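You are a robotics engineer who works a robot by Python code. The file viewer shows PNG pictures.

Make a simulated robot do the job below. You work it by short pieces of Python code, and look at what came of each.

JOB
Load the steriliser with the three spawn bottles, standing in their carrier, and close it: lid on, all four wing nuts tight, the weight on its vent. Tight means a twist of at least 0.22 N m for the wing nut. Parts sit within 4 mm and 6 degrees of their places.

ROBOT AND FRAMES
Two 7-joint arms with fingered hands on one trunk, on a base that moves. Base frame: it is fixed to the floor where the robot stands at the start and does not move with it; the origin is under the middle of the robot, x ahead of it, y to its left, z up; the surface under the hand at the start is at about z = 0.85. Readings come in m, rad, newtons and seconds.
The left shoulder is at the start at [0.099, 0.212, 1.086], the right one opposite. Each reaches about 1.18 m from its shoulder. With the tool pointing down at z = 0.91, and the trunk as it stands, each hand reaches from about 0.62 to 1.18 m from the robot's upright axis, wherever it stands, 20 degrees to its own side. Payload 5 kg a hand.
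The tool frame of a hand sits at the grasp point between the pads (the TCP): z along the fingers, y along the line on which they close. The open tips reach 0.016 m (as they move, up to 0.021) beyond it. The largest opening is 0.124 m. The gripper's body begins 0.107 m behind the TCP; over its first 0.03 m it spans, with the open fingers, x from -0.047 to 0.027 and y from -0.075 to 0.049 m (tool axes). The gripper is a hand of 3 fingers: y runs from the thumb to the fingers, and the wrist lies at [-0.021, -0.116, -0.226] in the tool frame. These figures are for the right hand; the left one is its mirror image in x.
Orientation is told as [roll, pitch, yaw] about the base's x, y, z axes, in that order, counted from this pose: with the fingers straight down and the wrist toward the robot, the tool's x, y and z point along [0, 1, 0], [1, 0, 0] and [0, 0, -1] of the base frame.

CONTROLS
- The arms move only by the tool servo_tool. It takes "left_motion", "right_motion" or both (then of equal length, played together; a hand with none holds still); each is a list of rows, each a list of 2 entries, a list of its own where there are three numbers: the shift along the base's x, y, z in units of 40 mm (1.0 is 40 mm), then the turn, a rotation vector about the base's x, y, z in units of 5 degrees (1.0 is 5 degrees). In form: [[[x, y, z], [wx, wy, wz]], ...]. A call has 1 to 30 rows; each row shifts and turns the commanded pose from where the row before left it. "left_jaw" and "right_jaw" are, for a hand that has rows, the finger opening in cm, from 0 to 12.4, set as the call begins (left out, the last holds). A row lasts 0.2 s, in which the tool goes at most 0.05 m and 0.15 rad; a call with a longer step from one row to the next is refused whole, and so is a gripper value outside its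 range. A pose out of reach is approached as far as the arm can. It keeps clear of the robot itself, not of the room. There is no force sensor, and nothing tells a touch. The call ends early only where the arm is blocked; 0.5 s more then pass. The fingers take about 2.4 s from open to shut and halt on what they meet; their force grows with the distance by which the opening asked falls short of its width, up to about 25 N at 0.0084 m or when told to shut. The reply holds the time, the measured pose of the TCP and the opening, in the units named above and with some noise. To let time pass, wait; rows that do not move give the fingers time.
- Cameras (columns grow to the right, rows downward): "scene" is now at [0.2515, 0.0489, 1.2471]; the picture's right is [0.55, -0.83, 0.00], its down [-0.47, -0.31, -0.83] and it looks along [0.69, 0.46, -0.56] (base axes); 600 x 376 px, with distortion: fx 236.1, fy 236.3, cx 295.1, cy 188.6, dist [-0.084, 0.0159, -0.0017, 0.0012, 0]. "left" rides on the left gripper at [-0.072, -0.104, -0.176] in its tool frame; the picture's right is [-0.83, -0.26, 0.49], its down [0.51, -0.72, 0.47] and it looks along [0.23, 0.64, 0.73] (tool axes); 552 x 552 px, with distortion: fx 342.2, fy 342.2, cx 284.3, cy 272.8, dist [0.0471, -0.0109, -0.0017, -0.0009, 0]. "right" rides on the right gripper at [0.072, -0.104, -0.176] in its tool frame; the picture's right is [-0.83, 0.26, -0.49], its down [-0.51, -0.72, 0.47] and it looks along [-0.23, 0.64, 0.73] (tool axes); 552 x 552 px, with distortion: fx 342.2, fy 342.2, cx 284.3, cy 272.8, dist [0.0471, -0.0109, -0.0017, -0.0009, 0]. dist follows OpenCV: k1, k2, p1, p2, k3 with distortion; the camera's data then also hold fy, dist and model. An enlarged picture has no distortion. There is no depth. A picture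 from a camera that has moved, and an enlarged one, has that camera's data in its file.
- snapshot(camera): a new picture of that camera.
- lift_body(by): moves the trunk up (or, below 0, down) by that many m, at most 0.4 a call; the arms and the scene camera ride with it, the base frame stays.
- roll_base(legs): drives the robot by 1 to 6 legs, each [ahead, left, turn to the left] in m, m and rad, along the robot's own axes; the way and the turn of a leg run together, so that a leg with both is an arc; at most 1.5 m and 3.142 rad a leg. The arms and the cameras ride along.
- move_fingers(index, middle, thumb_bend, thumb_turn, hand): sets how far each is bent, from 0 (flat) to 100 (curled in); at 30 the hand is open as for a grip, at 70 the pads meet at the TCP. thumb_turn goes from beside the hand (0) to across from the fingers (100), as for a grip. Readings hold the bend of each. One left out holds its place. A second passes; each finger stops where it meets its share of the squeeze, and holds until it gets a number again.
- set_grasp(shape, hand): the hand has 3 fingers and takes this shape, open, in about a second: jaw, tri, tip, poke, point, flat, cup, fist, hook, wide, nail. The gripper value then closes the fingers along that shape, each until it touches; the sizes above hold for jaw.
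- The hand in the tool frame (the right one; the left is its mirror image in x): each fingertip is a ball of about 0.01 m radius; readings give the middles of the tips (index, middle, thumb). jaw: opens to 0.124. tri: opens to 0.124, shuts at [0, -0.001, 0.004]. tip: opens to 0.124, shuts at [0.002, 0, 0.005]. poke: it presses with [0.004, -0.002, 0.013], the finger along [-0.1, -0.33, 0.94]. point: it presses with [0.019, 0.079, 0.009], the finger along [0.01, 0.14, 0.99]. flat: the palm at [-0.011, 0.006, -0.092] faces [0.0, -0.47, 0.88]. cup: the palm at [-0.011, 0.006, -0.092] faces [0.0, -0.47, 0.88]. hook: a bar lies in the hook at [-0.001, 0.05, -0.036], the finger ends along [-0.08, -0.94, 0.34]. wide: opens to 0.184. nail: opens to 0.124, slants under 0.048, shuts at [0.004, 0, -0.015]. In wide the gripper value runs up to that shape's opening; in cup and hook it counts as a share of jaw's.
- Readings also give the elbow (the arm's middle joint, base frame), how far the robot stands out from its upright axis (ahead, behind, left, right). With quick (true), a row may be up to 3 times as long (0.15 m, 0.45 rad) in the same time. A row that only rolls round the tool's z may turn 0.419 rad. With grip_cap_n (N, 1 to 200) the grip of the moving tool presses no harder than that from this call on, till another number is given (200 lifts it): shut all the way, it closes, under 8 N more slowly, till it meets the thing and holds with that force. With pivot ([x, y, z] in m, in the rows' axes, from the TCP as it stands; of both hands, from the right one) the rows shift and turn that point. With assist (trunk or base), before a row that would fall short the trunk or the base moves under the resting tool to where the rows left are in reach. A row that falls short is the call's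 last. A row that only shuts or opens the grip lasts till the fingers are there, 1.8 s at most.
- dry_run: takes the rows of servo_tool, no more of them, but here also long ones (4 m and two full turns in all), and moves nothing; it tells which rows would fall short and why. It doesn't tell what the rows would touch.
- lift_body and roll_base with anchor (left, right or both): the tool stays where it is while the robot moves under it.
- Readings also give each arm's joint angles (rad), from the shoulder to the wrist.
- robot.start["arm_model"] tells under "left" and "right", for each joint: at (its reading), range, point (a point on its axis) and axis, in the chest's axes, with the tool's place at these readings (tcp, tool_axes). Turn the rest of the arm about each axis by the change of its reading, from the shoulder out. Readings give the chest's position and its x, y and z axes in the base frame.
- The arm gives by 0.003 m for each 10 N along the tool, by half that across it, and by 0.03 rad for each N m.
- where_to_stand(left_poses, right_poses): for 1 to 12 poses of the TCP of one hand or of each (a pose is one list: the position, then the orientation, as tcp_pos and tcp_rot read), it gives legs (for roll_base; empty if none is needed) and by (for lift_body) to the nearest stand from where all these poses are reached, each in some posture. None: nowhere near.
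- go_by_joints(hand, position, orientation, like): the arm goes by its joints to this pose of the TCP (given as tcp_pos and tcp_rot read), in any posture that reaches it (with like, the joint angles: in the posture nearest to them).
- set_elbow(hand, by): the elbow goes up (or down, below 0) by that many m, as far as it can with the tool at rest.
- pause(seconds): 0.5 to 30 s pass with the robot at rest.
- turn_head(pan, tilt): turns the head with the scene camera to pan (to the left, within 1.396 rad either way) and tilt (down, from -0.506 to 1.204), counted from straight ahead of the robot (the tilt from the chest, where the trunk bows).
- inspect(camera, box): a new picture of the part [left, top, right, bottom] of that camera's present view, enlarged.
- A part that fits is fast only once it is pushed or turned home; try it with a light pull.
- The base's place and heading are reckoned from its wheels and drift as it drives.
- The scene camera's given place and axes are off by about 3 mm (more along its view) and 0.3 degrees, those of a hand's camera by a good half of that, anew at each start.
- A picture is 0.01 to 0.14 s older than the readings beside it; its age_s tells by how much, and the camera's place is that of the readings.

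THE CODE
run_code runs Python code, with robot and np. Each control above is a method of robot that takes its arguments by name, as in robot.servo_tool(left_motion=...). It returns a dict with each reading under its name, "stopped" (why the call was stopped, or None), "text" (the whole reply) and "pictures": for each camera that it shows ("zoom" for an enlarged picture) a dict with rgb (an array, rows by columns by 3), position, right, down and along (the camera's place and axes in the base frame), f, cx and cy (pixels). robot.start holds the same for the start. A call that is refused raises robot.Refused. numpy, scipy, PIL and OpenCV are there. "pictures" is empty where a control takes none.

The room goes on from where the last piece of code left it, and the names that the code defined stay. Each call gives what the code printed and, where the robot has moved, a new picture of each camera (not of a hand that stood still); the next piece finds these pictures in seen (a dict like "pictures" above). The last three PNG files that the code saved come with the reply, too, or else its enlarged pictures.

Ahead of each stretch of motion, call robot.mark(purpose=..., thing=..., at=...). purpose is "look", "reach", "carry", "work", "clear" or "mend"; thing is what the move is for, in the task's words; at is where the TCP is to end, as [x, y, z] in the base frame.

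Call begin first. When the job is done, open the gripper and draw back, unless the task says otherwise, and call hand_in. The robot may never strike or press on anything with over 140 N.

Request:
begin()

```text
The code runs in /workdir/runs/start0.
clock: 0.0
left_tcp_pos: [0.4996, 0.617, 1.1873]
left_tcp_rot: [-0.001, 0.001, -0.002]
left_gripper_width: 0.1236
left_shape: jaw
left_bend: [30.0, 30.0, 30.0, 97.0]
left_fingertips: [[-0.0089, 0.0705, 0.0039], [0.016, 0.0706, 0.0047], [0.0003, -0.0711, 0.0025]]
left_joint angles: [0.637, 1.456, 0.913, 1.861, 1.559, -1.857, 0.208]
left_elbow: [0.1247, 0.6892, 1.0585]
right_tcp_pos: [0.6004, 0.0268, 1.1351]
right_tcp_rot: [0.0, 0.0, 0.0]
right_gripper_width: 0.1238
right_shape: jaw
right_bend: [30.0, 30.0, 30.0, 97.0]
right_fingertips: [[0.0091, 0.0706, 0.0036], [-0.0163, 0.0718, 0.0046], [0.0, -0.0713, 0.0022]]
right_joint angles: [2.36, 0.456, -1.068, 2.101, 1.304, -2.011, 1.477]
right_elbow: [0.5347, -0.3983, 1.1726]
trunk travel left (down, up): [-0.275, 0.288]
robot x, y, heading: [-0.0001, -0.0015, 0.004]
stands out: [0.696, 0.297, 0.765, 0.481]
chest position: [0.0832, 0.0002, 1.0971]
chest axes: [[0.8074, 0.0, -0.59], [0.0, 1.0, 0.0], [0.59, 0.0, 0.8074]]
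head pan, tilt: [0.586, 0.599]
at 0 s; pictures: scene, right, left
```

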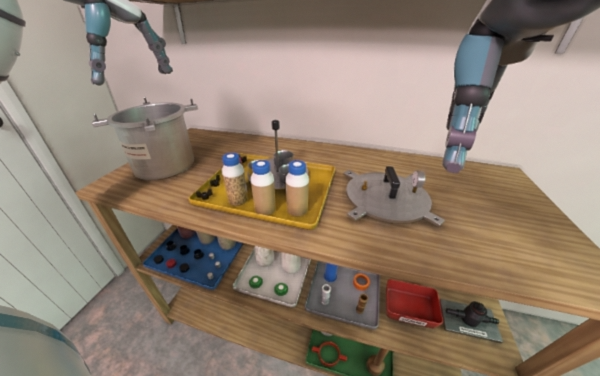

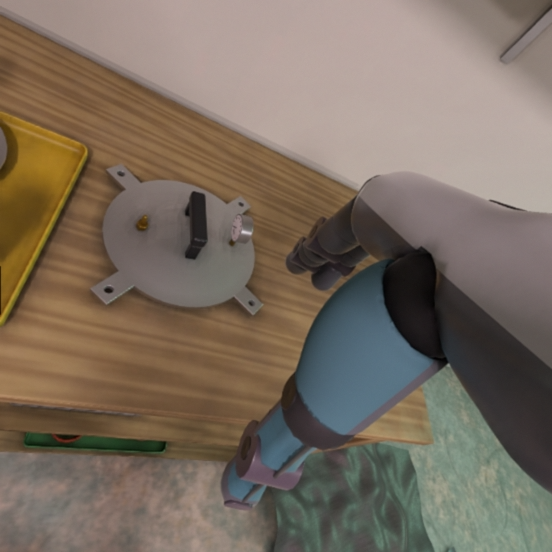

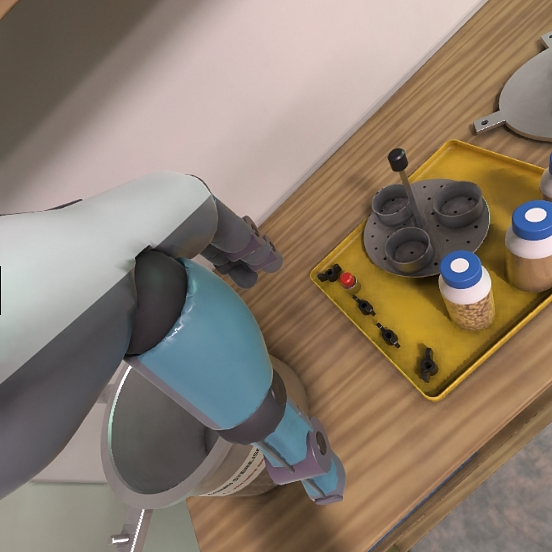

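```python
import json
print({k:(v if k not in('pictures','text') else None) for k,v in robot.start.items()})
for c,p in robot.start['pictures'].items():
    print(c,{k:v for k,v in p.items() if k!='rgb'})
r1=robot.inspect(camera='scene',box=[80,85,220,195])
r2=robot.inspect(camera='scene',box=[180,110,345,235])
r3=robot.inspect(camera='scene',box=[335,150,455,235])
print(r1['text'])
print({k:v for k,v in r1['pictures']['zoom'].items() if k!='rgb'}, r1['pictures']['zoom']['rgb'].shape)
```

```text
{'stopped': None, 'text': None, 'clock': 0.0, 'left_tcp_pos': [0.4996, 0.617, 1.1873], 'left_tcp_rot': [-0.001, 0.001, -0.002], 'left_gripper_width': 0.1236, 'left_shape': 'jaw', 'left_bend': [30.0, 30.0, 30.0, 97.0], 'left_fingertips': [[-0.0089, 0.0705, 0.0039], [0.016, 0.0706, 0.0047], [0.0003, -0.0711, 0.0025]], 'left_joint angles': [0.637, 1.456, 0.913, 1.861, 1.559, -1.857, 0.208], 'left_elbow': [0.1247, 0.6892, 1.0585], 'right_tcp_pos': [0.6004, 0.0268, 1.1351], 'right_tcp_rot': [0.0, 0.0, 0.0], 'right_gripper_width': 0.1238, 'right_shape': 'jaw', 'right_bend': [30.0, 30.0, 30.0, 97.0], 'right_fingertips': [[0.0091, 0.0706, 0.0036], [-0.0163, 0.0718, 0.0046], [0.0, -0.0713, 0.0022]], 'right_joint angles': [2.36, 0.456, -1.068, 2.101, 1.304, -2.011, 1.477], 'right_elbow': [0.5347, -0.3983, 1.1726], 'trunk travel left (down, up)': [-0.275, 0.288], 'robot x, y, heading': [-0.0001, -0.0015, 0.004], 'stands out': [0.696, 0.297, 0.765, 0.481], 'chest position': [0.0832, 0.0002, 1.0971], 'chest axes': [[0.8074, 0.0, -0.59], [0.0, 1.0, 0.0], [0.59, 0.0, 0.8074]], 'head pan, tilt': [0.586, 0.599], 'pictures': None, 'arm_model': {'left': {'at': [0.63757, 1.45578, 0.91333, 1.86104, 1.5584, -1.85633, 0.20717], 'range': [[-1.15192, 2.96706], [-0.40143, 2.56563], [-2.56563, 2.56563],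 [0.03491, 2.51327], [-2.86234, 2.86234], [-2.00713, 2.00713], [-3.00197, 3.00197]], 'point': [[0.02, 0.1279, 0.0], [0.02, 0.2117, 0.0], [0.0298, 0.3543, -0.0132], [0.0535, 0.6902, -0.0083], [0.0564, 0.6975, 0.1372], [0.0571, 0.6382, 0.4316], [0.1098, 0.6382, 0.4157]], 'axis': [[0.0, -1.0, 0.0], [0.8035, 0.0, 0.5953], [-0.0683, -0.9934, 0.0922], [0.9974, -0.0701, -0.0166], [-0.0024, 0.1973, -0.9803], [-0.0596, -0.9786, -0.1968], [-0.9571, 0.0, 0.2897]], 'slides': [False, False, False, False, False, False, False], 'tcp': [0.2837, 0.6168, 0.3179], 'tool_axes': [[0.0, 1.0, 0.0], [0.8074, 0.0, 0.59], [0.59, 0.0, -0.8074]]}, 'right': {'at': [2.35934, 0.45483, -1.06762, 2.10207, 1.30359, -2.00992, 1.47568], 'range': [[-1.15192, 2.96706], [-0.40143, 2.56563], [-2.56563, 2.56563], [0.03491, 2.51327], [-2.86234, 2.86234], [-2.00713, 2.00713], [-3.00197, 3.00197]], 'point': [[0.02, -0.128, 0.0], [0.02, -0.2117, 0.0], [0.1109, -0.2748, 0.0914], [0.3204, -0.3936, 0.3268], [0.2848, -0.2656, 0.3868], [0.1701, 0.005, 0.4485], [0.2227, 0.005, 0.4326]], 'axis': [[0.0, -1.0, 0.0], [0.7093, 0.0, -0.7049], [0.6332, -0.4393, 0.6372], [-0.7707, -0.4332, 0.4673], [-0.3818, 0.9011, 0.2056], [0.2885, -0.0952, 0.9527], [0.9571, -0.0002, -0.2899]], 'slides': [False, False, False, False, False, False, False], 'tcp': [0.3966, 0.0263, 0.3347], 'tool_axes': [[0.0003, 1.0, 0.0002], [0.8075, -0.0003, 0.5899], [0.5899, 0.0, -0.8075]]}}}
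scene {'position': array([0.2515, 0.0489, 1.2471]), 'right': array([ 0.5528, -0.8333,  0.    ]), 'down': array([-0.4698, -0.3117, -0.8259]), 'along': array([ 0.6882,  0.4566, -0.5638]), 'f': 236.1, 'cx': 295.1, 'cy': 188.6, 'fy': 236.3, 'dist': array([-0.084 ,  0.0159, -0.0017,  0.0012,  0.    ]), 'model': 'radial', 'age_s': 0.025}
right {'position': array([0.4967, 0.0994, 1.3104]), 'right': array([ 0.262 , -0.8299,  0.4925]), 'down': array([-0.7218, -0.5073, -0.4709]), 'along': array([ 0.6406, -0.2321, -0.7319]), 'f': 342.2, 'cx': 284.3, 'cy': 272.8, 'fy': 342.2, 'dist': array([ 0.0471, -0.0109, -0.0017, -0.0009,  0.    ]), 'model': 'radial', 'age_s': 0.032}
left {'position': array([0.3953, 0.5441, 1.3617]), 'right': array([-0.2613, -0.8294, -0.4937]), 'down': array([-0.72  ,  0.5081, -0.4725]), 'along': array([ 0.6428,  0.232 , -0.73  ]), 'f': 342.2, 'cx': 284.3, 'cy': 272.8, 'fy': 342.2, 'dist': array([ 0.0471, -0.0109, -0.0017, -0.0009,  0.    ]), 'model': 'radial', 'age_s': 0.025}
3.16 times; it has an f, cx and cy of its own
{'position': array([0.2515, 0.0489, 1.2471]), 'right': array([ 0.5528, -0.8333,  0.    ]), 'down': array([-0.4698, -0.3117, -0.8259]), 'along': array([ 0.6882,  0.4566, -0.5638]), 'f': 746.2, 'cx': 789.5, 'cy': 353.6, 'age_s': 0.025} (377, 600, 3)
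at 0 s; pictures: 002_zoom.png, 003_zoom.png, 004_zoom.png
```

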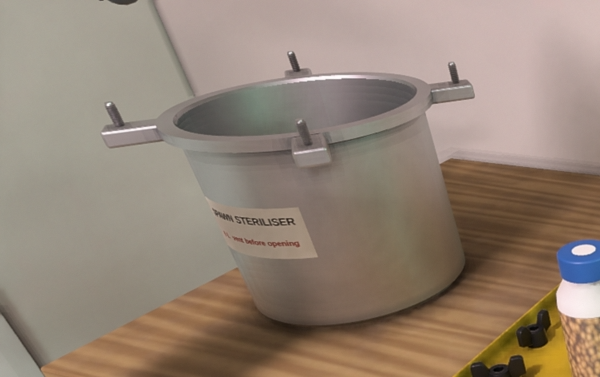

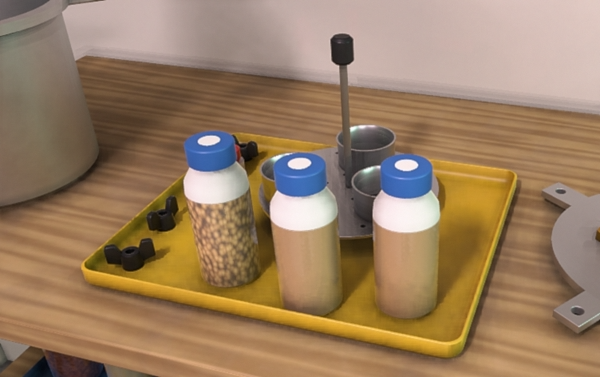

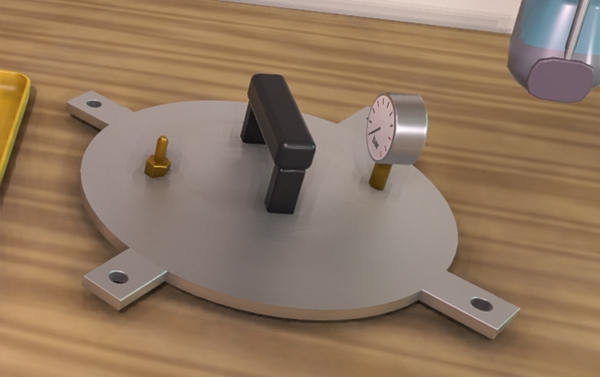

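```python
Z={}
Z['s_pot']=r1['pictures']['zoom'];Z['s_tray']=r2['pictures']['zoom'];Z['s_lid']=r3['pictures']['zoom']
Z['l_nuts']=robot.inspect(camera='left',box=[305,250,455,400])['pictures']['zoom']
Z['l_car']=robot.inspect(camera='left',box=[350,135,510,295])['pictures']['zoom']
Z['r_lid']=robot.inspect(camera='right',box=[80,145,275,330])['pictures']['zoom']
print(robot.start['text'])
```

```text
clock: 0.0
left_tcp_pos: [0.4996, 0.617, 1.1873]
left_tcp_rot: [-0.001, 0.001, -0.002]
left_gripper_width: 0.1236
left_shape: jaw
left_bend: [30.0, 30.0, 30.0, 97.0]
left_fingertips: [[-0.0089, 0.0705, 0.0039], [0.016, 0.0706, 0.0047], [0.0003, -0.0711, 0.0025]]
left_joint angles: [0.637, 1.456, 0.913, 1.861, 1.559, -1.857, 0.208]
left_elbow: [0.1247, 0.6892, 1.0585]
right_tcp_pos: [0.6004, 0.0268, 1.1351]
right_tcp_rot: [0.0, 0.0, 0.0]
right_gripper_width: 0.1238
right_shape: jaw
right_bend: [30.0, 30.0, 30.0, 97.0]
right_fingertips: [[0.0091, 0.0706, 0.0036], [-0.0163, 0.0718, 0.0046], [0.0, -0.0713, 0.0022]]
right_joint angles: [2.36, 0.456, -1.068, 2.101, 1.304, -2.011, 1.477]
right_elbow: [0.5347, -0.3983, 1.1726]
trunk travel left (down, up): [-0.275, 0.288]
robot x, y, heading: [-0.0001, -0.0015, 0.004]
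stands out: [0.696, 0.297, 0.765, 0.481]
chest position: [0.0832, 0.0002, 1.0971]
chest axes: [[0.8074, 0.0, -0.59], [0.0, 1.0, 0.0], [0.59, 0.0, 0.8074]]
head pan, tilt: [0.586, 0.599]
at 0 s; pictures: 005_zoom.png, 006_zoom.png, 007_zoom.png
```

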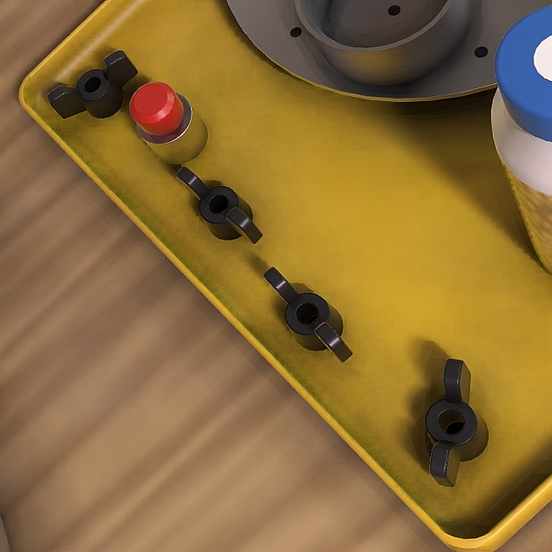

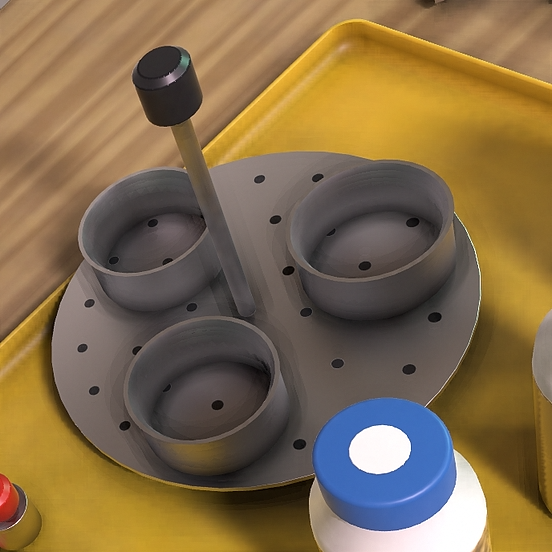

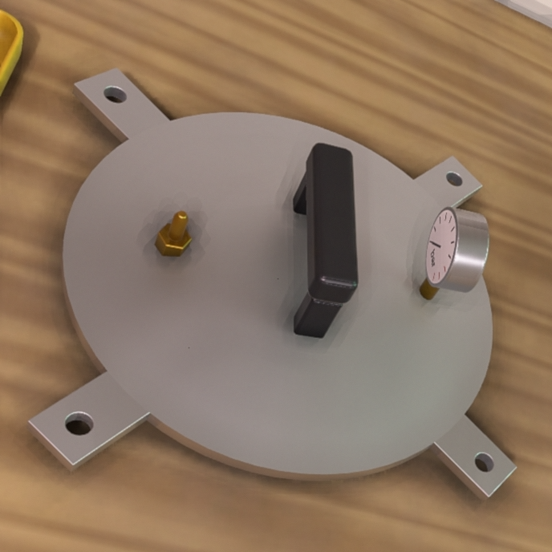

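```python
import cv2
from PIL import Image, ImageDraw
from scipy.spatial.transform import Rotation as Rot
from scipy.optimize import least_squares
np.set_printoptions(precision=4,suppress=True,linewidth=160)
def ray(p,u,v):
    fy=p.get('fy',p['f'])
    if 'dist' in p and p['dist'] is not None:
        K=np.array([[p['f'],0,p['cx']],[0,fy,p['cy']],[0,0,1.]])
        x,y=cv2.undistortPointsIter(np.array([[[u,v]]],float),K,np.array(p['dist'],float),None,None,(3,100,1e-9))[0,0]
    else:
        x=(u-p['cx'])/p['f'];y=(v-p['cy'])/fy
    d=x*np.array(p['right'])+y*np.array(p['down'])+np.array(p['along'])
    return np.array(p['position'],float),d/np.linalg.norm(d)
def proj(p,X):
    X=np.atleast_2d(X)-np.array(p['position'])
    z=X@p['along'];x=X@p['right']/z;y=X@p['down']/z
    if 'dist' in p and p['dist'] is not None:
        k1,k2,p1,p2,k3=p['dist'];r2=x*x+y*y;s=1+k1*r2+k2*r2*r2+k3*r2**3
        x,y=x*s+2*p1*x*y+p2*(r2+2*x*x),y*s+p1*(r2+2*y*y)+2*p2*x*y
    return np.squeeze(np.stack([p['f']*x+p['cx'],p.get('fy',p['f'])*y+p['cy']],-1))
def onz(p,u,v,z):
    o,d=ray(p,u,v);return o+d*(z-o[2])/d[2]
def tri(*obs):
    A=np.zeros((3,3));b=np.zeros(3);R=[]
    for p,u,v in obs:
        o,d=ray(p,u,v);M=np.eye(3)-np.outer(d,d);A+=M;b+=M@o;R.append((o,M))
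    X=np.linalg.solve(A,b)
    return X,np.round([np.linalg.norm(M@(X-o))*1000 for o,M in R],1)
S0=robot.start['pictures']
print('lid holes')
for a,b in [((93.5,103),(114.5,94)),((118,276.5),(79,423)),((481,304),(484,462))]:
    print(tri((Z['s_lid'],*a),(Z['r_lid'],*b)))
print('vent tip',tri((Z['s_lid'],162.5,138),(Z['r_lid'],181,214)))
print('knob top',tri((Z['s_tray'],342,37),(Z['l_car'],159,63)))
print('bottle1 cap',tri((Z['s_tray'],209,140),(Z['l_car'],380,448)))
print('bottle2 cap',tri((Z['s_tray'],299.5,162),(S0['left'],536,215)))
print('nut near',tri((Z['s_tray'],131,250),(Z['l_nuts'],450,421)))
print('nut 2',tri((Z['s_tray'],163,212),(Z['l_nuts'],307,312)))
print('stud',tri((Z['s_pot'],109,104),(S0['left'],113,539)))
Z['l_pot']=robot.inspect(camera='left',box=[60,340,272,552])['pictures']['zoom']
Z['l_bot']=robot.inspect(camera='left',box=[420,190,552,340])['pictures']['zoom']
Z['s_shelf']=robot.inspect(camera='scene',box=[0,0,300,150])['pictures']['zoom']
```

```text
lid holes
(array([0.8835, 0.2612, 0.8676]), array([0.4, 0.4]))
(array([0.7055, 0.1715, 0.8679]), array([0.3, 0.3]))
(array([ 0.7945, -0.0068,  0.8685]), array([0., 0.]))
vent tip (array([0.8102, 0.1882, 0.9014]), array([0.3, 0.3]))
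knob top (array([0.7578, 0.4498, 1.0355]), array([0.4, 0.4]))
bottle1 cap (array([0.5968, 0.4676, 0.9899]), array([0.3, 0.3]))
bottle2 cap (array([0.6065, 0.3787, 0.9908]), array([0.4, 0.4]))
nut near (array([0.5548, 0.5549, 0.8683]), array([0.2, 0.2]))
nut 2 (array([0.6168, 0.5817, 0.869 ]), array([0.3, 0.3]))
stud (array([0.4742, 0.9069, 1.0602]), array([1., 1.]))
at 0 s; pictures: 008_zoom.png, 009_zoom.png, 010_zoom.png
```

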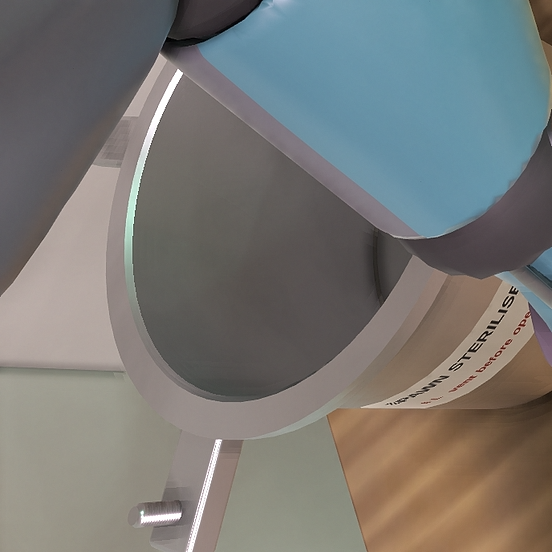

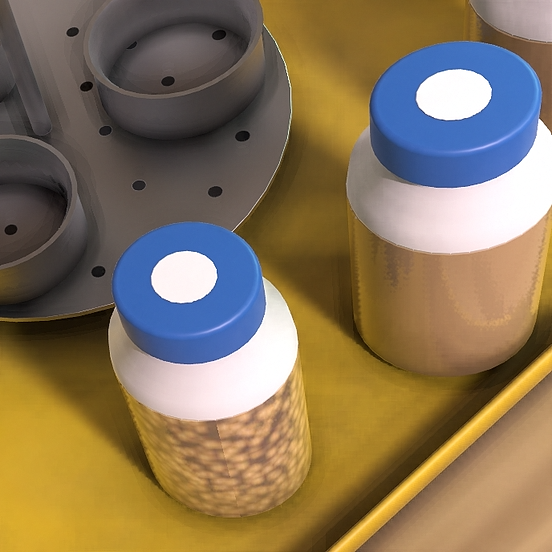

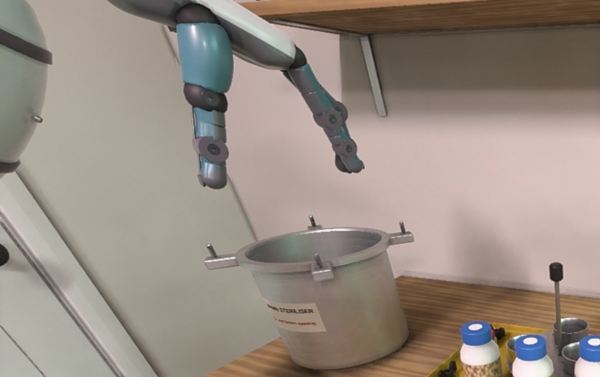

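```python
sc=S0['scene']
for nm,uv in [('front left corner',(78,192)),('front edge',(300,252)),('front edge r',(590,311)),('back left',(190,130)),('back right',(521,167))]:
    print(nm,onz(sc,*uv,0.85))
print('right cam table corner',onz(S0['right'],431,441,0.85),onz(S0['right'],10,402,0.85))
print('tray corner', tri((Z['s_tray'],83,266),(Z['l_nuts'],460,545)))
print('tray corner far right', tri((Z['s_tray'],517,172),(Z['l_car'],355,21)))
for nm,uv in [('stud L',(109,104)),('stud far',(290,53)),('stud R',(452,64)),('stud near',(301,121))]:
    print(nm,onz(Z['s_pot'],*uv,1.06))
print('bottle3',onz(Z['s_tray'],406.5,163.5,0.9905))
print('stud',tri((Z['s_pot'],109,104),(Z['l_pot'],134,516)))
Z['s_sh2']=robot.inspect(camera='scene',box=[130,0,330,70])['pictures']['zoom']
Z['l_sh']=robot.inspect(camera='left',box=[0,0,276,276])['pictures']['zoom']
Z['s_pot2']=robot.inspect(camera='scene',box=[90,90,200,140])['pictures']['zoom']
```

```text
front left corner [0.343  0.9253 0.85  ]
front edge [0.5405 0.228  0.85  ]
front edge r [ 0.7012 -0.2885  0.85  ]
back left [0.873 1.073 0.85 ]
back right [ 1.3176 -0.2529  0.85  ]
right cam table corner [ 0.7424 -0.408   0.85  ] [0.5578 0.1805 0.85  ]
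tray corner (array([0.5157, 0.5738, 0.8661]), array([0.1, 0.1]))
tray corner far right (array([0.8892, 0.3161, 0.8697]), array([1.4, 1.4]))
stud L [0.4735 0.9083 1.06  ]
stud far [0.6623 0.9719 1.06  ]
stud R [0.7287 0.783  1.06  ]
stud near [0.5402 0.7203 1.06  ]
bottle3 [0.6517 0.3083 0.9905]
stud (array([0.4753, 0.9129, 1.0589]), array([0.5, 0.5]))
at 0 s; pictures: 011_zoom.png, 012_zoom.png, 013_zoom.png
```

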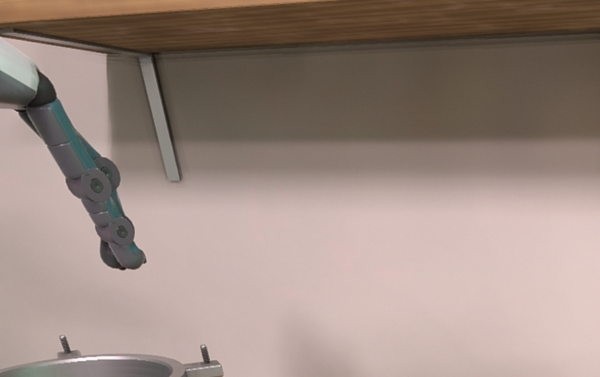

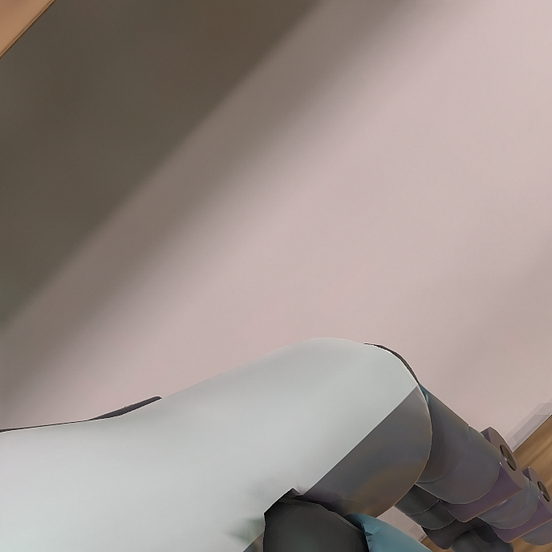

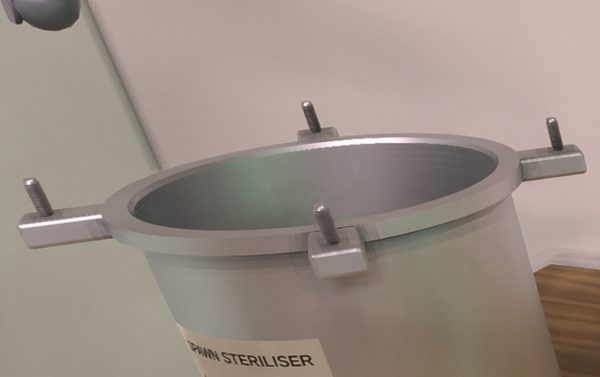

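```python
th=np.radians(16.7);U=np.array([np.cos(th),np.sin(th),0]);V=np.array([-np.sin(th),np.cos(th),0])
def uvz(X): return np.array([X@U,X@V,X[2]])
def onu(p,u,v,uu):
    o,d=ray(p,u,v);return o+d*(uu-o@U)/(d@U)
X,e=tri((sc,560,52),(S0['right'],505,59));print('right bracket bottom',X,e,uvz(X))
for nm,uv in [('br bottom',(174,181)),('br top',(148,55)),('shelf back r',(590,36)),('shelf back l',(107,52))]:
    print(nm,uvz(onu(Z['s_sh2'],*uv,1.19)))
zs=uvz(onu(Z['s_sh2'],148,55,1.19))[2]
for uv in [(0,22),(150,12),(330,1)]:
    print('front lower edge',uvz(onz(Z['s_sh2'],*uv,zs)))
print('left cam edge',uvz(onu(Z['l_sh'],0,57,1.19)),uvz(onu(Z['l_sh'],55,0,1.19)))
print('left cam edge',uvz(onz(Z['l_sh'],0,57,zs)),uvz(onz(Z['l_sh'],55,0,zs)))
print('shelf in s_shelf',uvz(onz(Z['s_shelf'],262,17,zs)),uvz(onz(Z['s_shelf'],440,0,zs)))
Z['s_sh3']=robot.inspect(camera='scene',box=[120,0,220,50])['pictures']['zoom']
Z['s_hand']=robot.inspect(camera='scene',box=[420,60,520,180])['pictures']['zoom']
Z['s_handl']=robot.inspect(camera='scene',box=[75,10,185,90])['pictures']['zoom']
```

```text
right bracket bottom [ 1.2901 -0.1858  1.2229] [1.2 1.2] [ 1.1823 -0.5487  1.2229]
br bottom [1.19   0.7481 1.2148]
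br top [1.19   0.7422 1.3549]
shelf back r [1.19   0.153  1.3546]
shelf back l [1.19   0.8067 1.3598]
front lower edge [0.9311 0.6956 1.3549]
front lower edge [0.9285 0.5142 1.3549]
front lower edge [0.9296 0.3298 1.3549]
left cam edge [1.19   0.4694 1.3602] [1.19   0.4186 1.3601]
left cam edge [3.5503 0.6921 1.3549] [3.2979 0.4543 1.3549]
shelf in s_shelf [0.9492 0.7344 1.3549] [0.91   0.3819 1.3549]
at 0 s; pictures: 014_zoom.png, 015_zoom.png, 016_zoom.png
```

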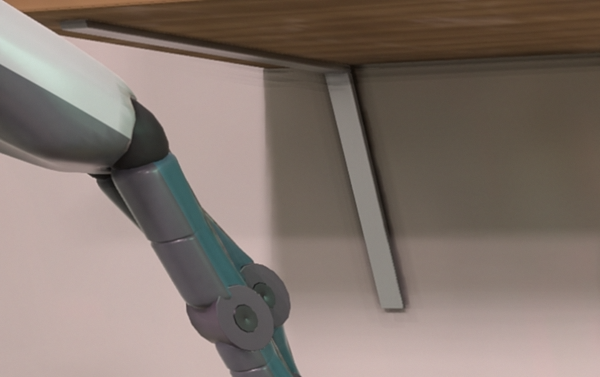

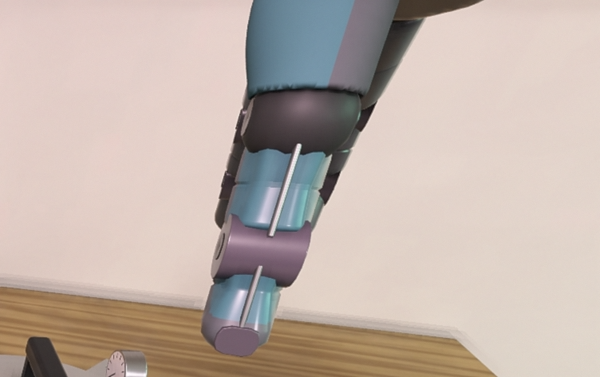

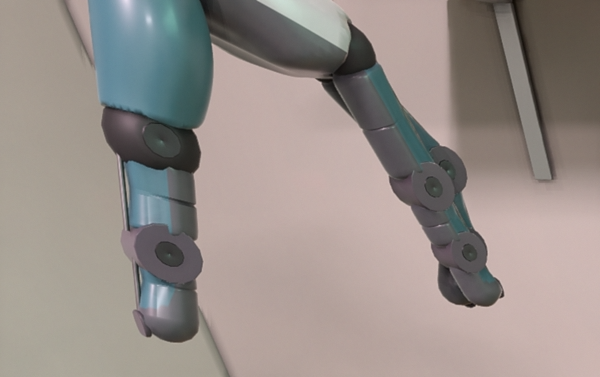

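```python
R0=np.array([[0,1,0],[1,0,0],[0,0,-1.]]).T
def Rt(rpy): return Rot.from_euler('xyz',rpy).as_matrix()@R0
def rpy_of(R): return Rot.from_matrix(R@R0.T).as_euler('xyz')
AM=robot.start['arm_model']
def fk(h,q,full=False):
    m=AM[h];T=np.eye(4);pts=[]
    for i in range(7):
        a=np.array(m['axis'][i],float);a/=np.linalg.norm(a);p=np.array(m['point'][i])
        pts.append(T[:3,:3]@p+T[:3,3])
        R=Rot.from_rotvec(a*(q[i]-m['at'][i])).as_matrix()
        Ti=np.eye(4);Ti[:3,:3]=R;Ti[:3,3]=p-R@p;T=T@Ti
    P=T[:3,:3]@np.array(m['tcp'])+T[:3,3];R=T[:3,:3]@np.array(m['tool_axes']).T
    return (P,R,np.array(pts)) if full else (P,R)
st=dict(robot.start)
CP=np.array(st['chest position']);CA=np.array(st['chest axes']).T
P,R,pts=fk('left',st['left_joint angles'],True)
print(CP+CA@P,rpy_of(CA@R));print(CP+pts@CA.T)
d=robot.dry_run(left_motion=[[[2.0,-3,-3],[0,0,0]]]+[[[0,0,0],[0,0,3]]]*12)
print(d['text'])
d=robot.dry_run(left_motion=[[[2.0,-3,-3],[0,0,0]]]+[[[0,0,0],[0,0,-3]]]*12)
print(d['text']);print(d.keys())
```

```text
[0.4998 0.6168 1.186 ] [-0.0005  0.0017  0.0003]
[[0.0993 0.1281 1.0853]
 [0.0993 0.2119 1.0853]
 [0.0995 0.3545 1.0689]
 [0.1215 0.6904 1.0589]
 [0.2098 0.6977 1.1746]
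 [0.3843 0.6383 1.4117]
 [0.4174 0.6383 1.3677]]
left hand would fall short: row 13 (row 13: joint 2, 7 at its end (1 is at the shoulder); short by 0.002 m and 0.244 rad; another posture of the arm reaches the last pose; with assist the robot looks for a place from which the rows are in reach)
left fingertips at the last pose, as now bent (base frame): [[0.508, 0.506, 1.063], [0.508, 0.481, 1.062], [0.651, 0.497, 1.065]]
every row is in reach
left fingertips at the last pose, as now bent (base frame): [[0.508, 0.506, 1.063], [0.508, 0.481, 1.062], [0.651, 0.497, 1.065]]
dict_keys(['stopped', 'text', 'every row is in reach', 'left fingertips at the last pose, as now bent (base frame)', 'pictures'])
at 0 s; pictures: scene
```

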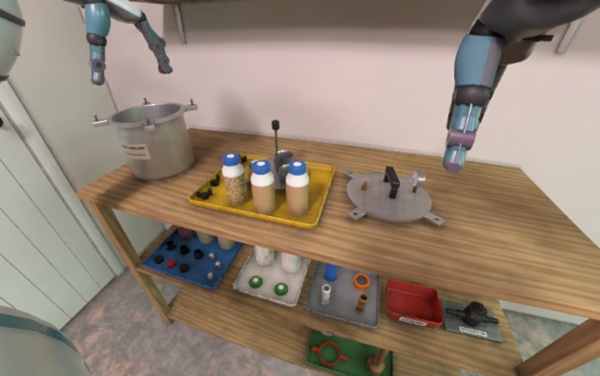

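```python
for uv in [(70,338),(100,300),(127,270)]: print('door bottom',uvz(onz(sc,*uv,0.0)))
print('wall corner',uvz(onu(sc,117,108,1.185)),uvz(onu(sc,105,80,1.185)))
print('leg foot',uvz(onz(sc,168,322,0)))
def ik(h,P,R,q0,CP=CP,CA=CA,w=0.02):
    Pc=CA.T@(P-CP);Rc=CA.T@R;rg=np.array(AM[h]['range'])
    def f(q):
        p,r=fk(h,q);return np.r_[(p-Pc)*5,Rot.from_matrix(r@Rc.T).as_rotvec(),w*(q-q0)]
    s=least_squares(f,np.clip(q0,rg[:,0]+.03,rg[:,1]-.03),bounds=(rg[:,0]+.02,rg[:,1]-.02),xtol=1e-5,ftol=1e-6)
    e=f(s.x);return s.x,np.linalg.norm(e[:3])/5,np.linalg.norm(e[3:6])
def rows_to(P0,Rr0,P1,Rr1):
    return [list((np.array(P1)-P0)/0.04),list(Rot.from_matrix(Rr1@Rr0.T).as_rotvec()/np.radians(5))]
import re
def yawrange(h,P,step=15):
    P0=np.array(st[h+'_tcp_pos']);out=[]
    for sg in (1,-1):
        rows=[rows_to(P0,Rt(st[h+'_tcp_rot']),P,Rt([0,0,0]))]+[[[0,0,0],[0,0,sg*step/5]]]*14
        t=robot.dry_run(**{h+'_motion':rows})['text'].split('\n')[0]
        m=re.search(r'rows? (\d+)',t) if 'short' in t else None
        out.append(sg*step*(int(m.group(1))-2) if m else sg*step*14)
    return out
studs0=np.array([[0.4735,0.9083,1.06],[0.6623,0.9719,1.06],[0.7287,0.783,1.06],[0.5402,0.7203,1.06]])
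print([uvz(s) for s in studs0])
for bu,bv in [(0.05,0.3),(0.1,0.38)]:
    for s in studs0:
        p=uvz(s)-[bu,bv,0]
        print(bu,bv,p,'L',yawrange('left',p),'R',yawrange('right',p))
```

```text
door bottom [0.3663 1.2144 0.    ]
door bottom [0.577  1.2544 0.    ]
door bottom [0.7946 1.2727 0.    ]
wall corner [1.185  1.2896 0.9177] [1.185  1.3015 1.0644]
leg foot [0.6121 0.7847 0.    ]
[array([0.7145, 0.7339, 1.06  ]), array([0.9137, 0.7406, 1.06  ]), array([0.923 , 0.5406, 1.06  ]), array([0.7244, 0.5347, 1.06  ])]
0.05 0.3 [0.6645 0.4339 1.06  ] L [150, -195] R [135, -15]
0.05 0.3 [0.8637 0.4406 1.06  ] L [105, -105] R [-15, 15]
0.05 0.3 [0.873  0.2406 1.06  ] L [60, -105] R [105, -60]
0.05 0.3 [0.6744 0.2347 1.06  ] L [120, -195] R [210, -120]
0.1 0.38 [0.6145 0.3539 1.06  ] L [135, -210] R [180, -60]
0.1 0.38 [0.8137 0.3606 1.06  ] L [105, -135] R [105, -30]
0.1 0.38 [0.823  0.1606 1.06  ] L [45, -120] R [150, -105]
0.1 0.38 [0.6244 0.1547 1.06  ] L [15, -195] R [210, -105]
at 0 s; pictures: scene
```

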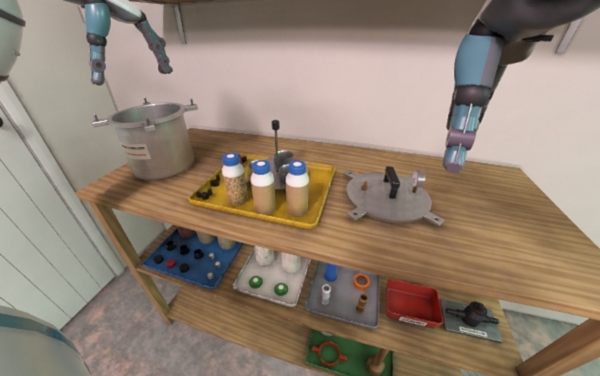

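```python
robot.mark(purpose='reach',thing='spawn bottles',at=[0.53,0.54,1.135])
r=robot.roll_base(legs=[[0.01,0.346,0.2875]])
print(r['text'])
r=robot.turn_head(pan=0.0,tilt=0.5)
print(r['text']);st=r
```

```text
clock: 4.0
left_tcp_pos: [0.2663, 1.0709, 1.1877]
left_tcp_rot: [-0.001, 0.0, 0.286]
left_gripper_width: 0.1236
left_shape: jaw
left_bend: [30.0, 30.0, 30.0, 97.0]
left_fingertips: [[-0.0089, 0.0705, 0.0039], [0.016, 0.0706, 0.0047], [0.0003, -0.0711, 0.0025]]
left_joint angles: [0.637, 1.456, 0.913, 1.861, 1.559, -1.857, 0.208]
left_elbow: [-0.1159, 1.0348, 1.0621]
right_tcp_pos: [0.531, 0.5325, 1.1343]
right_tcp_rot: [0.002, 0.0, 0.286]
right_gripper_width: 0.1236
right_shape: jaw
right_bend: [30.0, 30.0, 30.0, 97.0]
right_fingertips: [[0.0091, 0.0706, 0.0036], [-0.0163, 0.0718, 0.0046], [0.0, -0.0713, 0.0022]]
right_joint angles: [2.36, 0.456, -1.068, 2.101, 1.304, -2.011, 1.477]
right_elbow: [0.5857, 0.1092, 1.1725]
trunk travel left (down, up): [-0.275, 0.288]
robot x, y, heading: [-0.0381, 0.3373, 0.29]
stands out: [0.696, 0.297, 0.766, 0.48]
chest position: [0.0417, 0.3621, 1.0983]
chest axes: [[0.7747, 0.2274, -0.5901], [-0.282, 0.9594, -0.0005], [0.566, 0.1668, 0.8073]]
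head pan, tilt: [0.586, 0.599]
clock: 5.4
left_tcp_pos: [0.2665, 1.0704, 1.1881]
left_tcp_rot: [-0.001, 0.0, 0.286]
left_gripper_width: 0.1236
left_shape: jaw
left_bend: [30.0, 30.0, 30.0, 97.0]
left_fingertips: [[-0.0089, 0.0705, 0.0039], [0.016, 0.0706, 0.0047], [0.0003, -0.0711, 0.0025]]
left_joint angles: [0.637, 1.456, 0.913, 1.861, 1.559, -1.857, 0.208]
left_elbow: [-0.1154, 1.0357, 1.0631]
right_tcp_pos: [0.53, 0.5327, 1.134]
right_tcp_rot: [0.002, 0.0, 0.286]
right_gripper_width: 0.1236
right_shape: jaw
right_bend: [30.0, 30.0, 30.0, 97.0]
right_fingertips: [[0.0091, 0.0706, 0.0036], [-0.0163, 0.0718, 0.0046], [0.0, -0.0713, 0.0022]]
right_joint angles: [2.36, 0.456, -1.068, 2.101, 1.304, -2.011, 1.477]
right_elbow: [0.5857, 0.1092, 1.1725]
trunk travel left (down, up): [-0.275, 0.288]
robot x, y, heading: [-0.0382, 0.3374, 0.29]
stands out: [0.696, 0.297, 0.765, 0.481]
chest position: [0.0418, 0.3616, 1.0983]
chest axes: [[0.7746, 0.2276, -0.59], [-0.2819, 0.9594, 0.0], [0.5661, 0.1663, 0.8074]]
head pan, tilt: [0.002, 0.497]
at 5 s; pictures: scene, right, left
```

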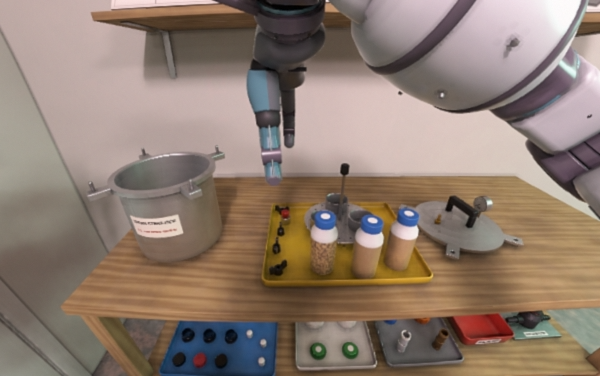

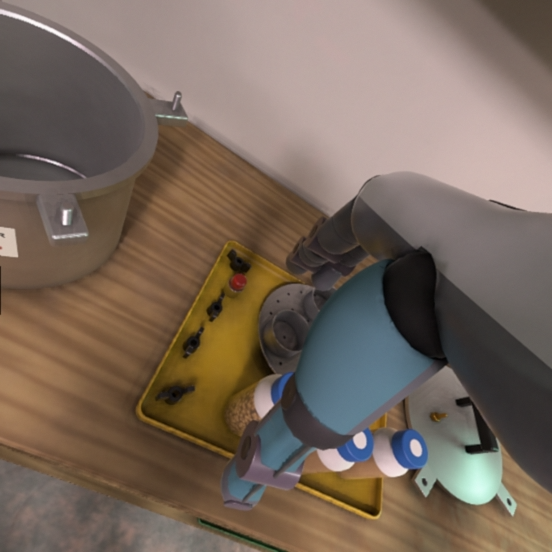

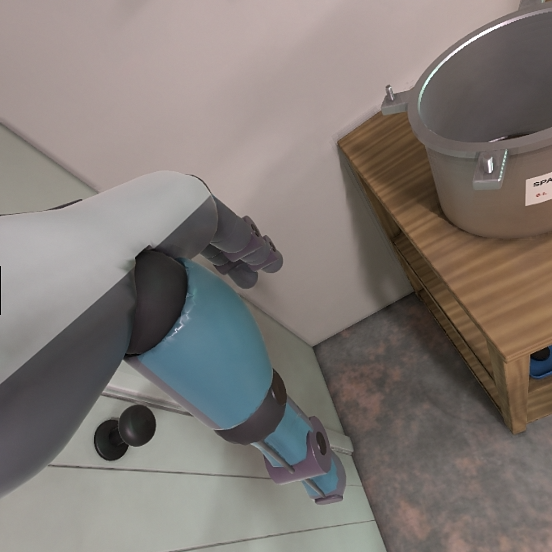

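```python
S1=dict(seen)
for c,p in S1.items(): print(c,{k:v for k,v in p.items() if k in('position','right','down','along')})
def zoom(c,box): return robot.inspect(camera=c,box=[int(b) for b in box])['pictures']['zoom']
Z['s1_bot']=zoom('scene',[300,195,430,285])
Z['s1_car']=zoom('scene',[295,158,395,250])
Z['r1_car']=zoom('right',[245,270,445,490])
```

```text
scene {'position': array([0.2198, 0.4138, 1.2562]), 'right': array([ 0.2833, -0.959 ,  0.    ]), 'down': array([-0.458 , -0.1353, -0.8786]), 'along': array([ 0.8426,  0.2489, -0.4775])}
right {'position': array([0.4109, 0.5725, 1.3108]), 'right': array([ 0.4827, -0.7241,  0.4926]), 'down': array([-0.5517, -0.6883, -0.4711]), 'along': array([ 0.6801, -0.0444, -0.7317])}
left {'position': array([0.1878, 0.9711, 1.3618]), 'right': array([-0.0169, -0.8701, -0.4926]), 'down': array([-0.8361,  0.2824, -0.4702]), 'along': array([ 0.5482,  0.404 , -0.7323])}
at 5 s; pictures: 056_zoom.png, 057_zoom.png, 058_zoom.png
```

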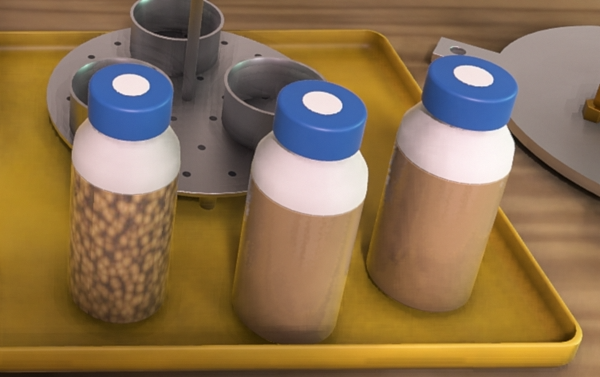

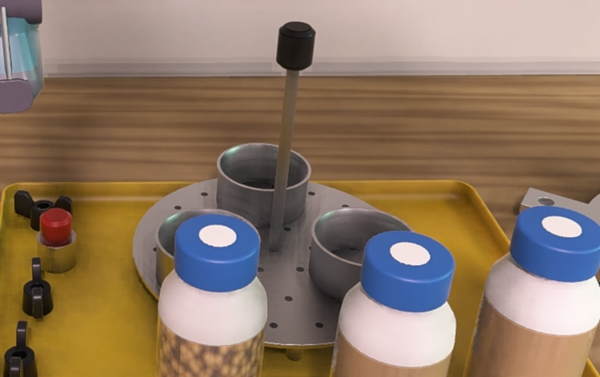

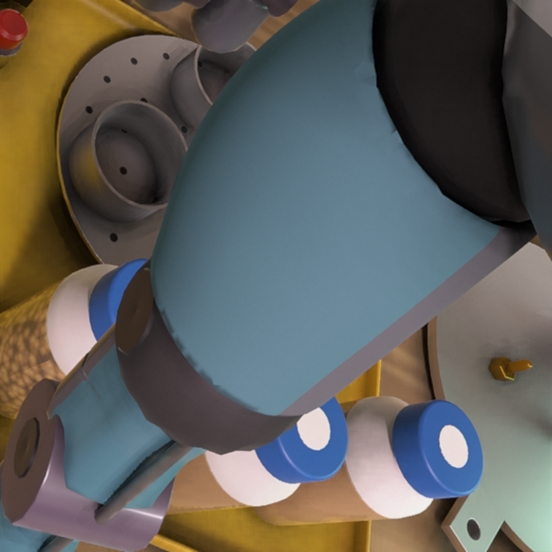

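```python
def fitcirc(obs,x0,fixz=None,fixr=None):
    # obs: list of (pic,[(u,v),...]); horizontal circle
    def f(x):
        z=x[2] if fixz is None else fixz; r=x[3] if fixr is None else fixr
        out=[]
        a=np.linspace(0,2*np.pi,1441)
        C=np.c_[x[0]+r*np.cos(a),x[1]+r*np.sin(a),np.full_like(a,z)]
        for p,pts in obs:
            q=proj(p,C)
            for uv in pts:
                i=np.argmin(np.linalg.norm(q[:-1]-uv,axis=1));t=q[i+1]-q[i];t/=np.linalg.norm(t)
                out.append(t[0]*(uv[1]-q[i][1])-t[1]*(uv[0]-q[i][0]))
        return np.r_[out,1e-3*(x[2]-x0[2]),1e-3*(x[3]-x0[3])]
    s=least_squares(f,x0,diff_step=1e-4,x_scale=0.01);x=s.x.copy()
    if fixz is not None:x[2]=fixz
    if fixr is not None:x[3]=fixr
    return x,np.round(np.sqrt(np.mean(s.fun**2)),2)
def circ(c,r,n=72):
    a=np.linspace(0,2*np.pi,n+1);return np.c_[c[0]+r*np.cos(a),c[1]+r*np.sin(a),np.full_like(a,c[2])]
def overlay(p,curves,name,scale=1.5,pts=None):
    im=Image.fromarray(np.asarray(p['rgb']).astype('uint8'));im=im.resize((int(im.width*scale),int(im.height*scale)),Image.LANCZOS);d=ImageDraw.Draw(im)
    for c in curves:
        q=(np.atleast_2d(proj(p,c))+0.5)*scale-0.5
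        if len(q)==1: d.line([q[0,0]-5,q[0,1],q[0,0]+5,q[0,1]],fill=(0,255,0));d.line([q[0,0],q[0,1]-5,q[0,0],q[0,1]+5],fill=(0,255,0))
        else: d.line([tuple(x) for x in q],fill=(0,255,0),width=1)
    im.save(name);return im
def blob(p,uv,thr=28):
    im=np.asarray(p['rgb']).astype('uint8').copy();m=np.zeros((im.shape[0]+2,im.shape[1]+2),'uint8')
    cv2.floodFill(im,m,(int(uv[0]),int(uv[1])),(0,0,0),(thr,)*3,(thr,)*3,cv2.FLOODFILL_FIXED_RANGE|cv2.FLOODFILL_MASK_ONLY|4)
    ys,xs=np.nonzero(m[1:-1,1:-1]);return xs.mean(),ys.mean()
old=[tri((Z['s_tray'],*blob(Z['s_tray'],(209,140))),(Z['l_bot'],*blob(Z['l_bot'],(184,276))))[0],
     tri((Z['s_tray'],*blob(Z['s_tray'],(299,162))),(Z['l_bot'],*blob(Z['l_bot'],(454,94))))[0],
     onz(Z['s_tray'],*blob(Z['s_tray'],(406,163)),0.9905)]
print(np.array(old))
print('b3 new',tri((Z['s1_bot'],*blob(Z['s1_bot'],(473,75))),(Z['r1_car'],*blob(Z['r1_car'],(453,446)))))
print('b2 new',tri((Z['s1_bot'],*blob(Z['s1_bot'],(322,103))),(Z['r1_car'],313,427)))
for uv in [(130,84),(322,103),(473,75)]: print(onz(Z['s1_bot'],*blob(Z['s1_bot'],uv),0.9905))
print('knob',onz(Z['s1_car'],296,26,1.0355))
# cups, old frame
cupA=fitcirc([(Z['l_car'],[(124,392),(205,317),(288,380),(200,446),(150,335),(262,333),(143,429),(266,421)]),(Z['s_tray'],[(259,172)])],[0.70,0.48,0.9,0.034],fixz=0.9);print(cupA)
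cupB=fitcirc([(Z['l_car'],[(288,232),(385,160),(454,208),(350,280),(320,185),(430,250)]),(Z['s_tray'],[(353,181),(375,166),(372,200)])],[0.74,0.40,0.9,0.034]);print(cupB)
cupC=fitcirc([(Z['l_car'],[(79,236),(165,168),(140,277),(105,190),(200,246)]),(Z['s_tray'],[(336,137),(366,125),(396,139),(366,151)])],[0.80,0.46,0.9,0.034]);print(cupC)
plate=fitcirc([(Z['l_car'],[(52,350),(300,151),(481,290),(240,490),(100,445),(440,400)]),(Z['s_tray'],[(355,238),(439,192),(259,195),(320,149)])],[0.757,0.45,0.87,0.09]);print(plate)
```

```text
[[0.5965 0.4679 0.99  ]
 [0.6067 0.3789 0.9903]
 [0.65   0.3077 0.9905]]
b3 new (array([0.6457, 0.3054, 0.9958]), array([0.7, 0.7]))
b2 new (array([0.6027, 0.3753, 0.9954]), array([0.6, 0.6]))
[0.5979 0.4641 0.9905]
[0.609  0.3751 0.9905]
[0.6533 0.3038 0.9905]
knob [0.7623 0.4481 1.0355]
(array([0.7173, 0.4882, 0.9   , 0.0348]), np.float64(2.7))
(array([0.7452, 0.3924, 0.9031, 0.0326]), np.float64(1.34))
(array([0.8128, 0.4662, 0.9042, 0.0335]), np.float64(0.34))
(array([0.7573, 0.449 , 0.8728, 0.096 ]), np.float64(1.55))
at 5 s; pictures: none, as the robot has not moved
```

```python
from scipy.spatial.transform import Slerp
CMD={h:[np.array(st[h+'_tcp_pos']),Rt(st[h+'_tcp_rot'])] for h in('left','right')}
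LOG=[]
def Y(d): return Rt([0,0,np.radians(d)])
def plan(P0,Rr0,wps,v=0.04,w=0.12,blend=0.04,ease=1.5,N=None):
    Ps=[np.array(P0,float)]+[np.array(p,float) for p,_ in wps];Rs=[Rr0]
    for _,R in wps: Rs.append(Rs[-1] if R is None else (Y(R) if np.isscalar(R) else R))
    n=len(Ps)-1;sl=Slerp(np.arange(n+1),Rot.from_matrix(np.array(Rs)))
    def lin(t):
        i=min(int(t),n-1);return Ps[i]+(t-i)*(Ps[i+1]-Ps[i])
    ts=np.linspace(0,n,200*n+1);X=np.array([lin(t) for t in ts])
    for i in range(1,n):
        la=np.linalg.norm(Ps[i]-Ps[i-1]);lb=np.linalg.norm(Ps[i+1]-Ps[i])
        if min(la,lb)<1e-5: continue
        a=min(0.5,blend/la);b=min(0.5,blend/lb);A=lin(i-a);B=lin(i+b)
        for k in np.nonzero((ts>i-a)&(ts<i+b))[0]:
            t=ts[k];s=0.5*(t-(i-a))/a if t<i else 0.5+0.5*(t-i)/b
            X[k]=(1-s)**2*A+2*s*(1-s)*Ps[i]+s*s*B
    RR=sl(ts);da=(RR[1:]*RR[:-1].inv()).magnitude()
    c=np.r_[0,np.cumsum(np.maximum(np.linalg.norm(np.diff(X,axis=0),axis=1)/v,da/w)+1e-9)]
    if N is None: N=max(1,int(np.ceil(c[-1]+ease)))
    k=np.arange(N)+0.5;sp=np.minimum(1,np.minimum(k,N-k)/max(ease,1e-3));s=np.r_[0,np.cumsum(sp)]/sp.sum()*c[-1]
    tt=np.clip(np.interp(s,c,ts),0,n);XP=np.c_[[np.interp(tt,ts,X[:,j]) for j in range(3)]].T;XR=sl(tt)
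    rows=[[[float(x) for x in (XP[i+1]-XP[i])/0.04],[float(x) for x in (XR[i+1]*XR[i].inv()).as_rotvec()/np.radians(5)]] for i in range(N)]
    return rows,Ps[-1],Rs[-1]
ZR=[[0,0,0],[0,0,0]]
def report(r,h):
    P=np.array(r[h+'_tcp_pos']);R=Rt(r[h+'_tcp_rot'])
    print(h,'t',r['clock'],'stop',r['stopped'],'pos',P,'rpy',np.degrees(r[h+'_tcp_rot']).round(1),'err mm',((P-CMD[h][0])*1000).round(1),'deg',np.degrees(Rot.from_matrix(R@CMD[h][1].T).as_rotvec()).round(2),'w',r[h+'_gripper_width'])
def go(h,wps,jaw=None,dry=False,pre=0,post=0,cap=None,quiet=False,**kw):
    global st
    rows,P,R=plan(*CMD[h],wps,**kw);rows=[ZR]*pre+rows+[ZR]*post
    if dry:
        print(len(rows),robot.dry_run(**{h+'_motion':rows[:30]})['text']);return
    for i in range(0,len(rows),30):
        a={h+'_motion':rows[i:i+30]}
        if jaw is not None:a[h+'_jaw']=jaw
        if cap is not None:a['grip_cap_n']=cap
        r=robot.servo_tool(**a);st=r;LOG.append(r)
        if r['stopped']:
            print(r['text']);CMD[h]=[np.array(r[h+'_tcp_pos']),Rt(r[h+'_tcp_rot'])];raise RuntimeError('stopped')
    CMD[h]=[P,R]
    if not quiet: report(r,h)
    return r
def grip(h,jaw,n=1,cap=None):
    global st
    a={h+'_motion':[ZR]*n,h+'_jaw':jaw}
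    if cap is not None:a['grip_cap_n']=cap
    r=robot.servo_tool(**a);st=r;LOG.append(r);report(r,h);print('   tips',r[h+'_fingertips'],'bend',r[h+'_bend']);return r
B=[np.array([0.597,0.4645,0.9905]),np.array([0.607,0.3755,0.9905]),np.array([0.651,0.3045,0.9905])]
wp=[([0.63,0.34,1.10],35),([B[2][0],B[2][1],1.04],40)]
go('right',wp,dry=True)
robot.mark(purpose='reach',thing='spawn bottle (right one)',at=[0.651,0.3045,0.985])
r=go('right',wp,jaw=8.0);print(r['text']);print(r['pictures'].keys())
```

```text
9 every row is in reach
right fingertips at the last pose, as now bent (base frame): [[0.7, 0.357, 1.036], [0.717, 0.338, 1.035], [0.596, 0.258, 1.039]]
right t 7.7 stop None pos [0.6501 0.3058 1.0387] rpy [-0.2  0.2 40.1] err mm [-0.9  1.3 -1.3] deg [-0.24  0.02  0.11] w 0.0817
clock: 7.7
left_tcp_pos: [0.2664, 1.0705, 1.1881]
left_tcp_rot: [-0.001, 0.0, 0.286]
left_gripper_width: 0.1236
left_shape: jaw
left_bend: [30.0, 30.0, 30.0, 97.0]
left_fingertips: [[-0.0089, 0.0705, 0.0039], [0.016, 0.0706, 0.0047], [0.0003, -0.0711, 0.0025]]
left_joint angles: [0.635, 1.45, 0.911, 1.866, 1.555, -1.855, 0.206]
left_elbow: [-0.1157, 1.0335, 1.0605]
right_tcp_pos: [0.6501, 0.3058, 1.0387]
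right_tcp_rot: [-0.003, 0.003, 0.7]
right_gripper_width: 0.0817
right_shape: jaw
right_bend: [44.0, 44.0, 44.0, 99.0]
right_fingertips: [[0.0083, 0.0501, 0.0058], [-0.0146, 0.05, 0.005], [-0.0005, -0.0505, 0.0036]]
right_joint angles: [2.152, 1.136, -1.087, 2.168, 1.431, -1.422, 0.613]
right_elbow: [0.4553, -0.1763, 1.0931]
right joints allow a turn about the tool's z of: [2.443, -3.491]
trunk travel left (down, up): [-0.275, 0.288]
robot x, y, heading: [-0.0382, 0.3374, 0.29]
stands out: [0.744, 0.297, 0.765, 0.721]
chest position: [0.0402, 0.362, 1.1023]
chest axes: [[0.7763, 0.2281, -0.5877], [-0.282, 0.9594, -0.0001], [0.5638, 0.1658, 0.8091]]
head pan, tilt: [0.002, 0.497]
dict_keys([])
at 8 s; pictures: scene, right
```

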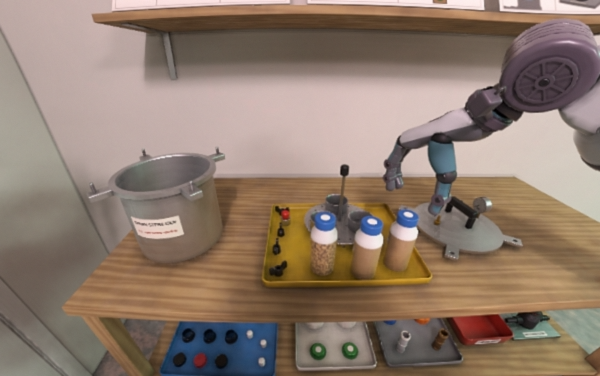

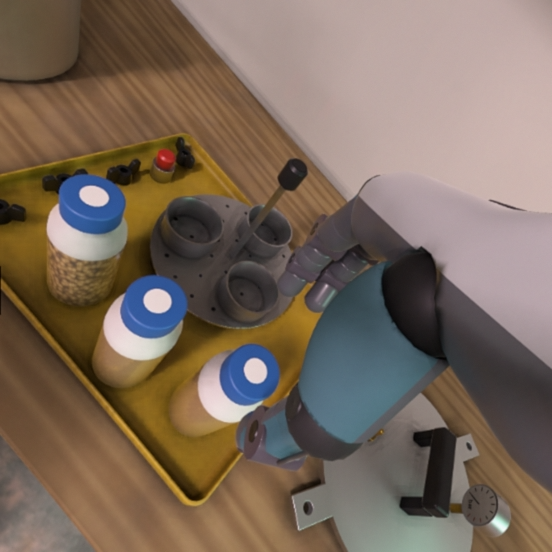

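```python
S2=dict(seen)
Z['r2_bot']=zoom('right',[40,160,300,420])
Z['r2_car']=zoom('right',[140,150,320,330])
Z['s2_shelf']=zoom('scene',[100,0,600,40])
Z['s2_bot']=zoom('scene',[300,155,440,245])
for k in ['r2_bot','r2_car','s2_shelf']: Image.fromarray(Z[k]['rgb']).save(k+'.png')
```

```text
at 8 s; pictures: r2_bot.png, r2_car.png, s2_shelf.png
```

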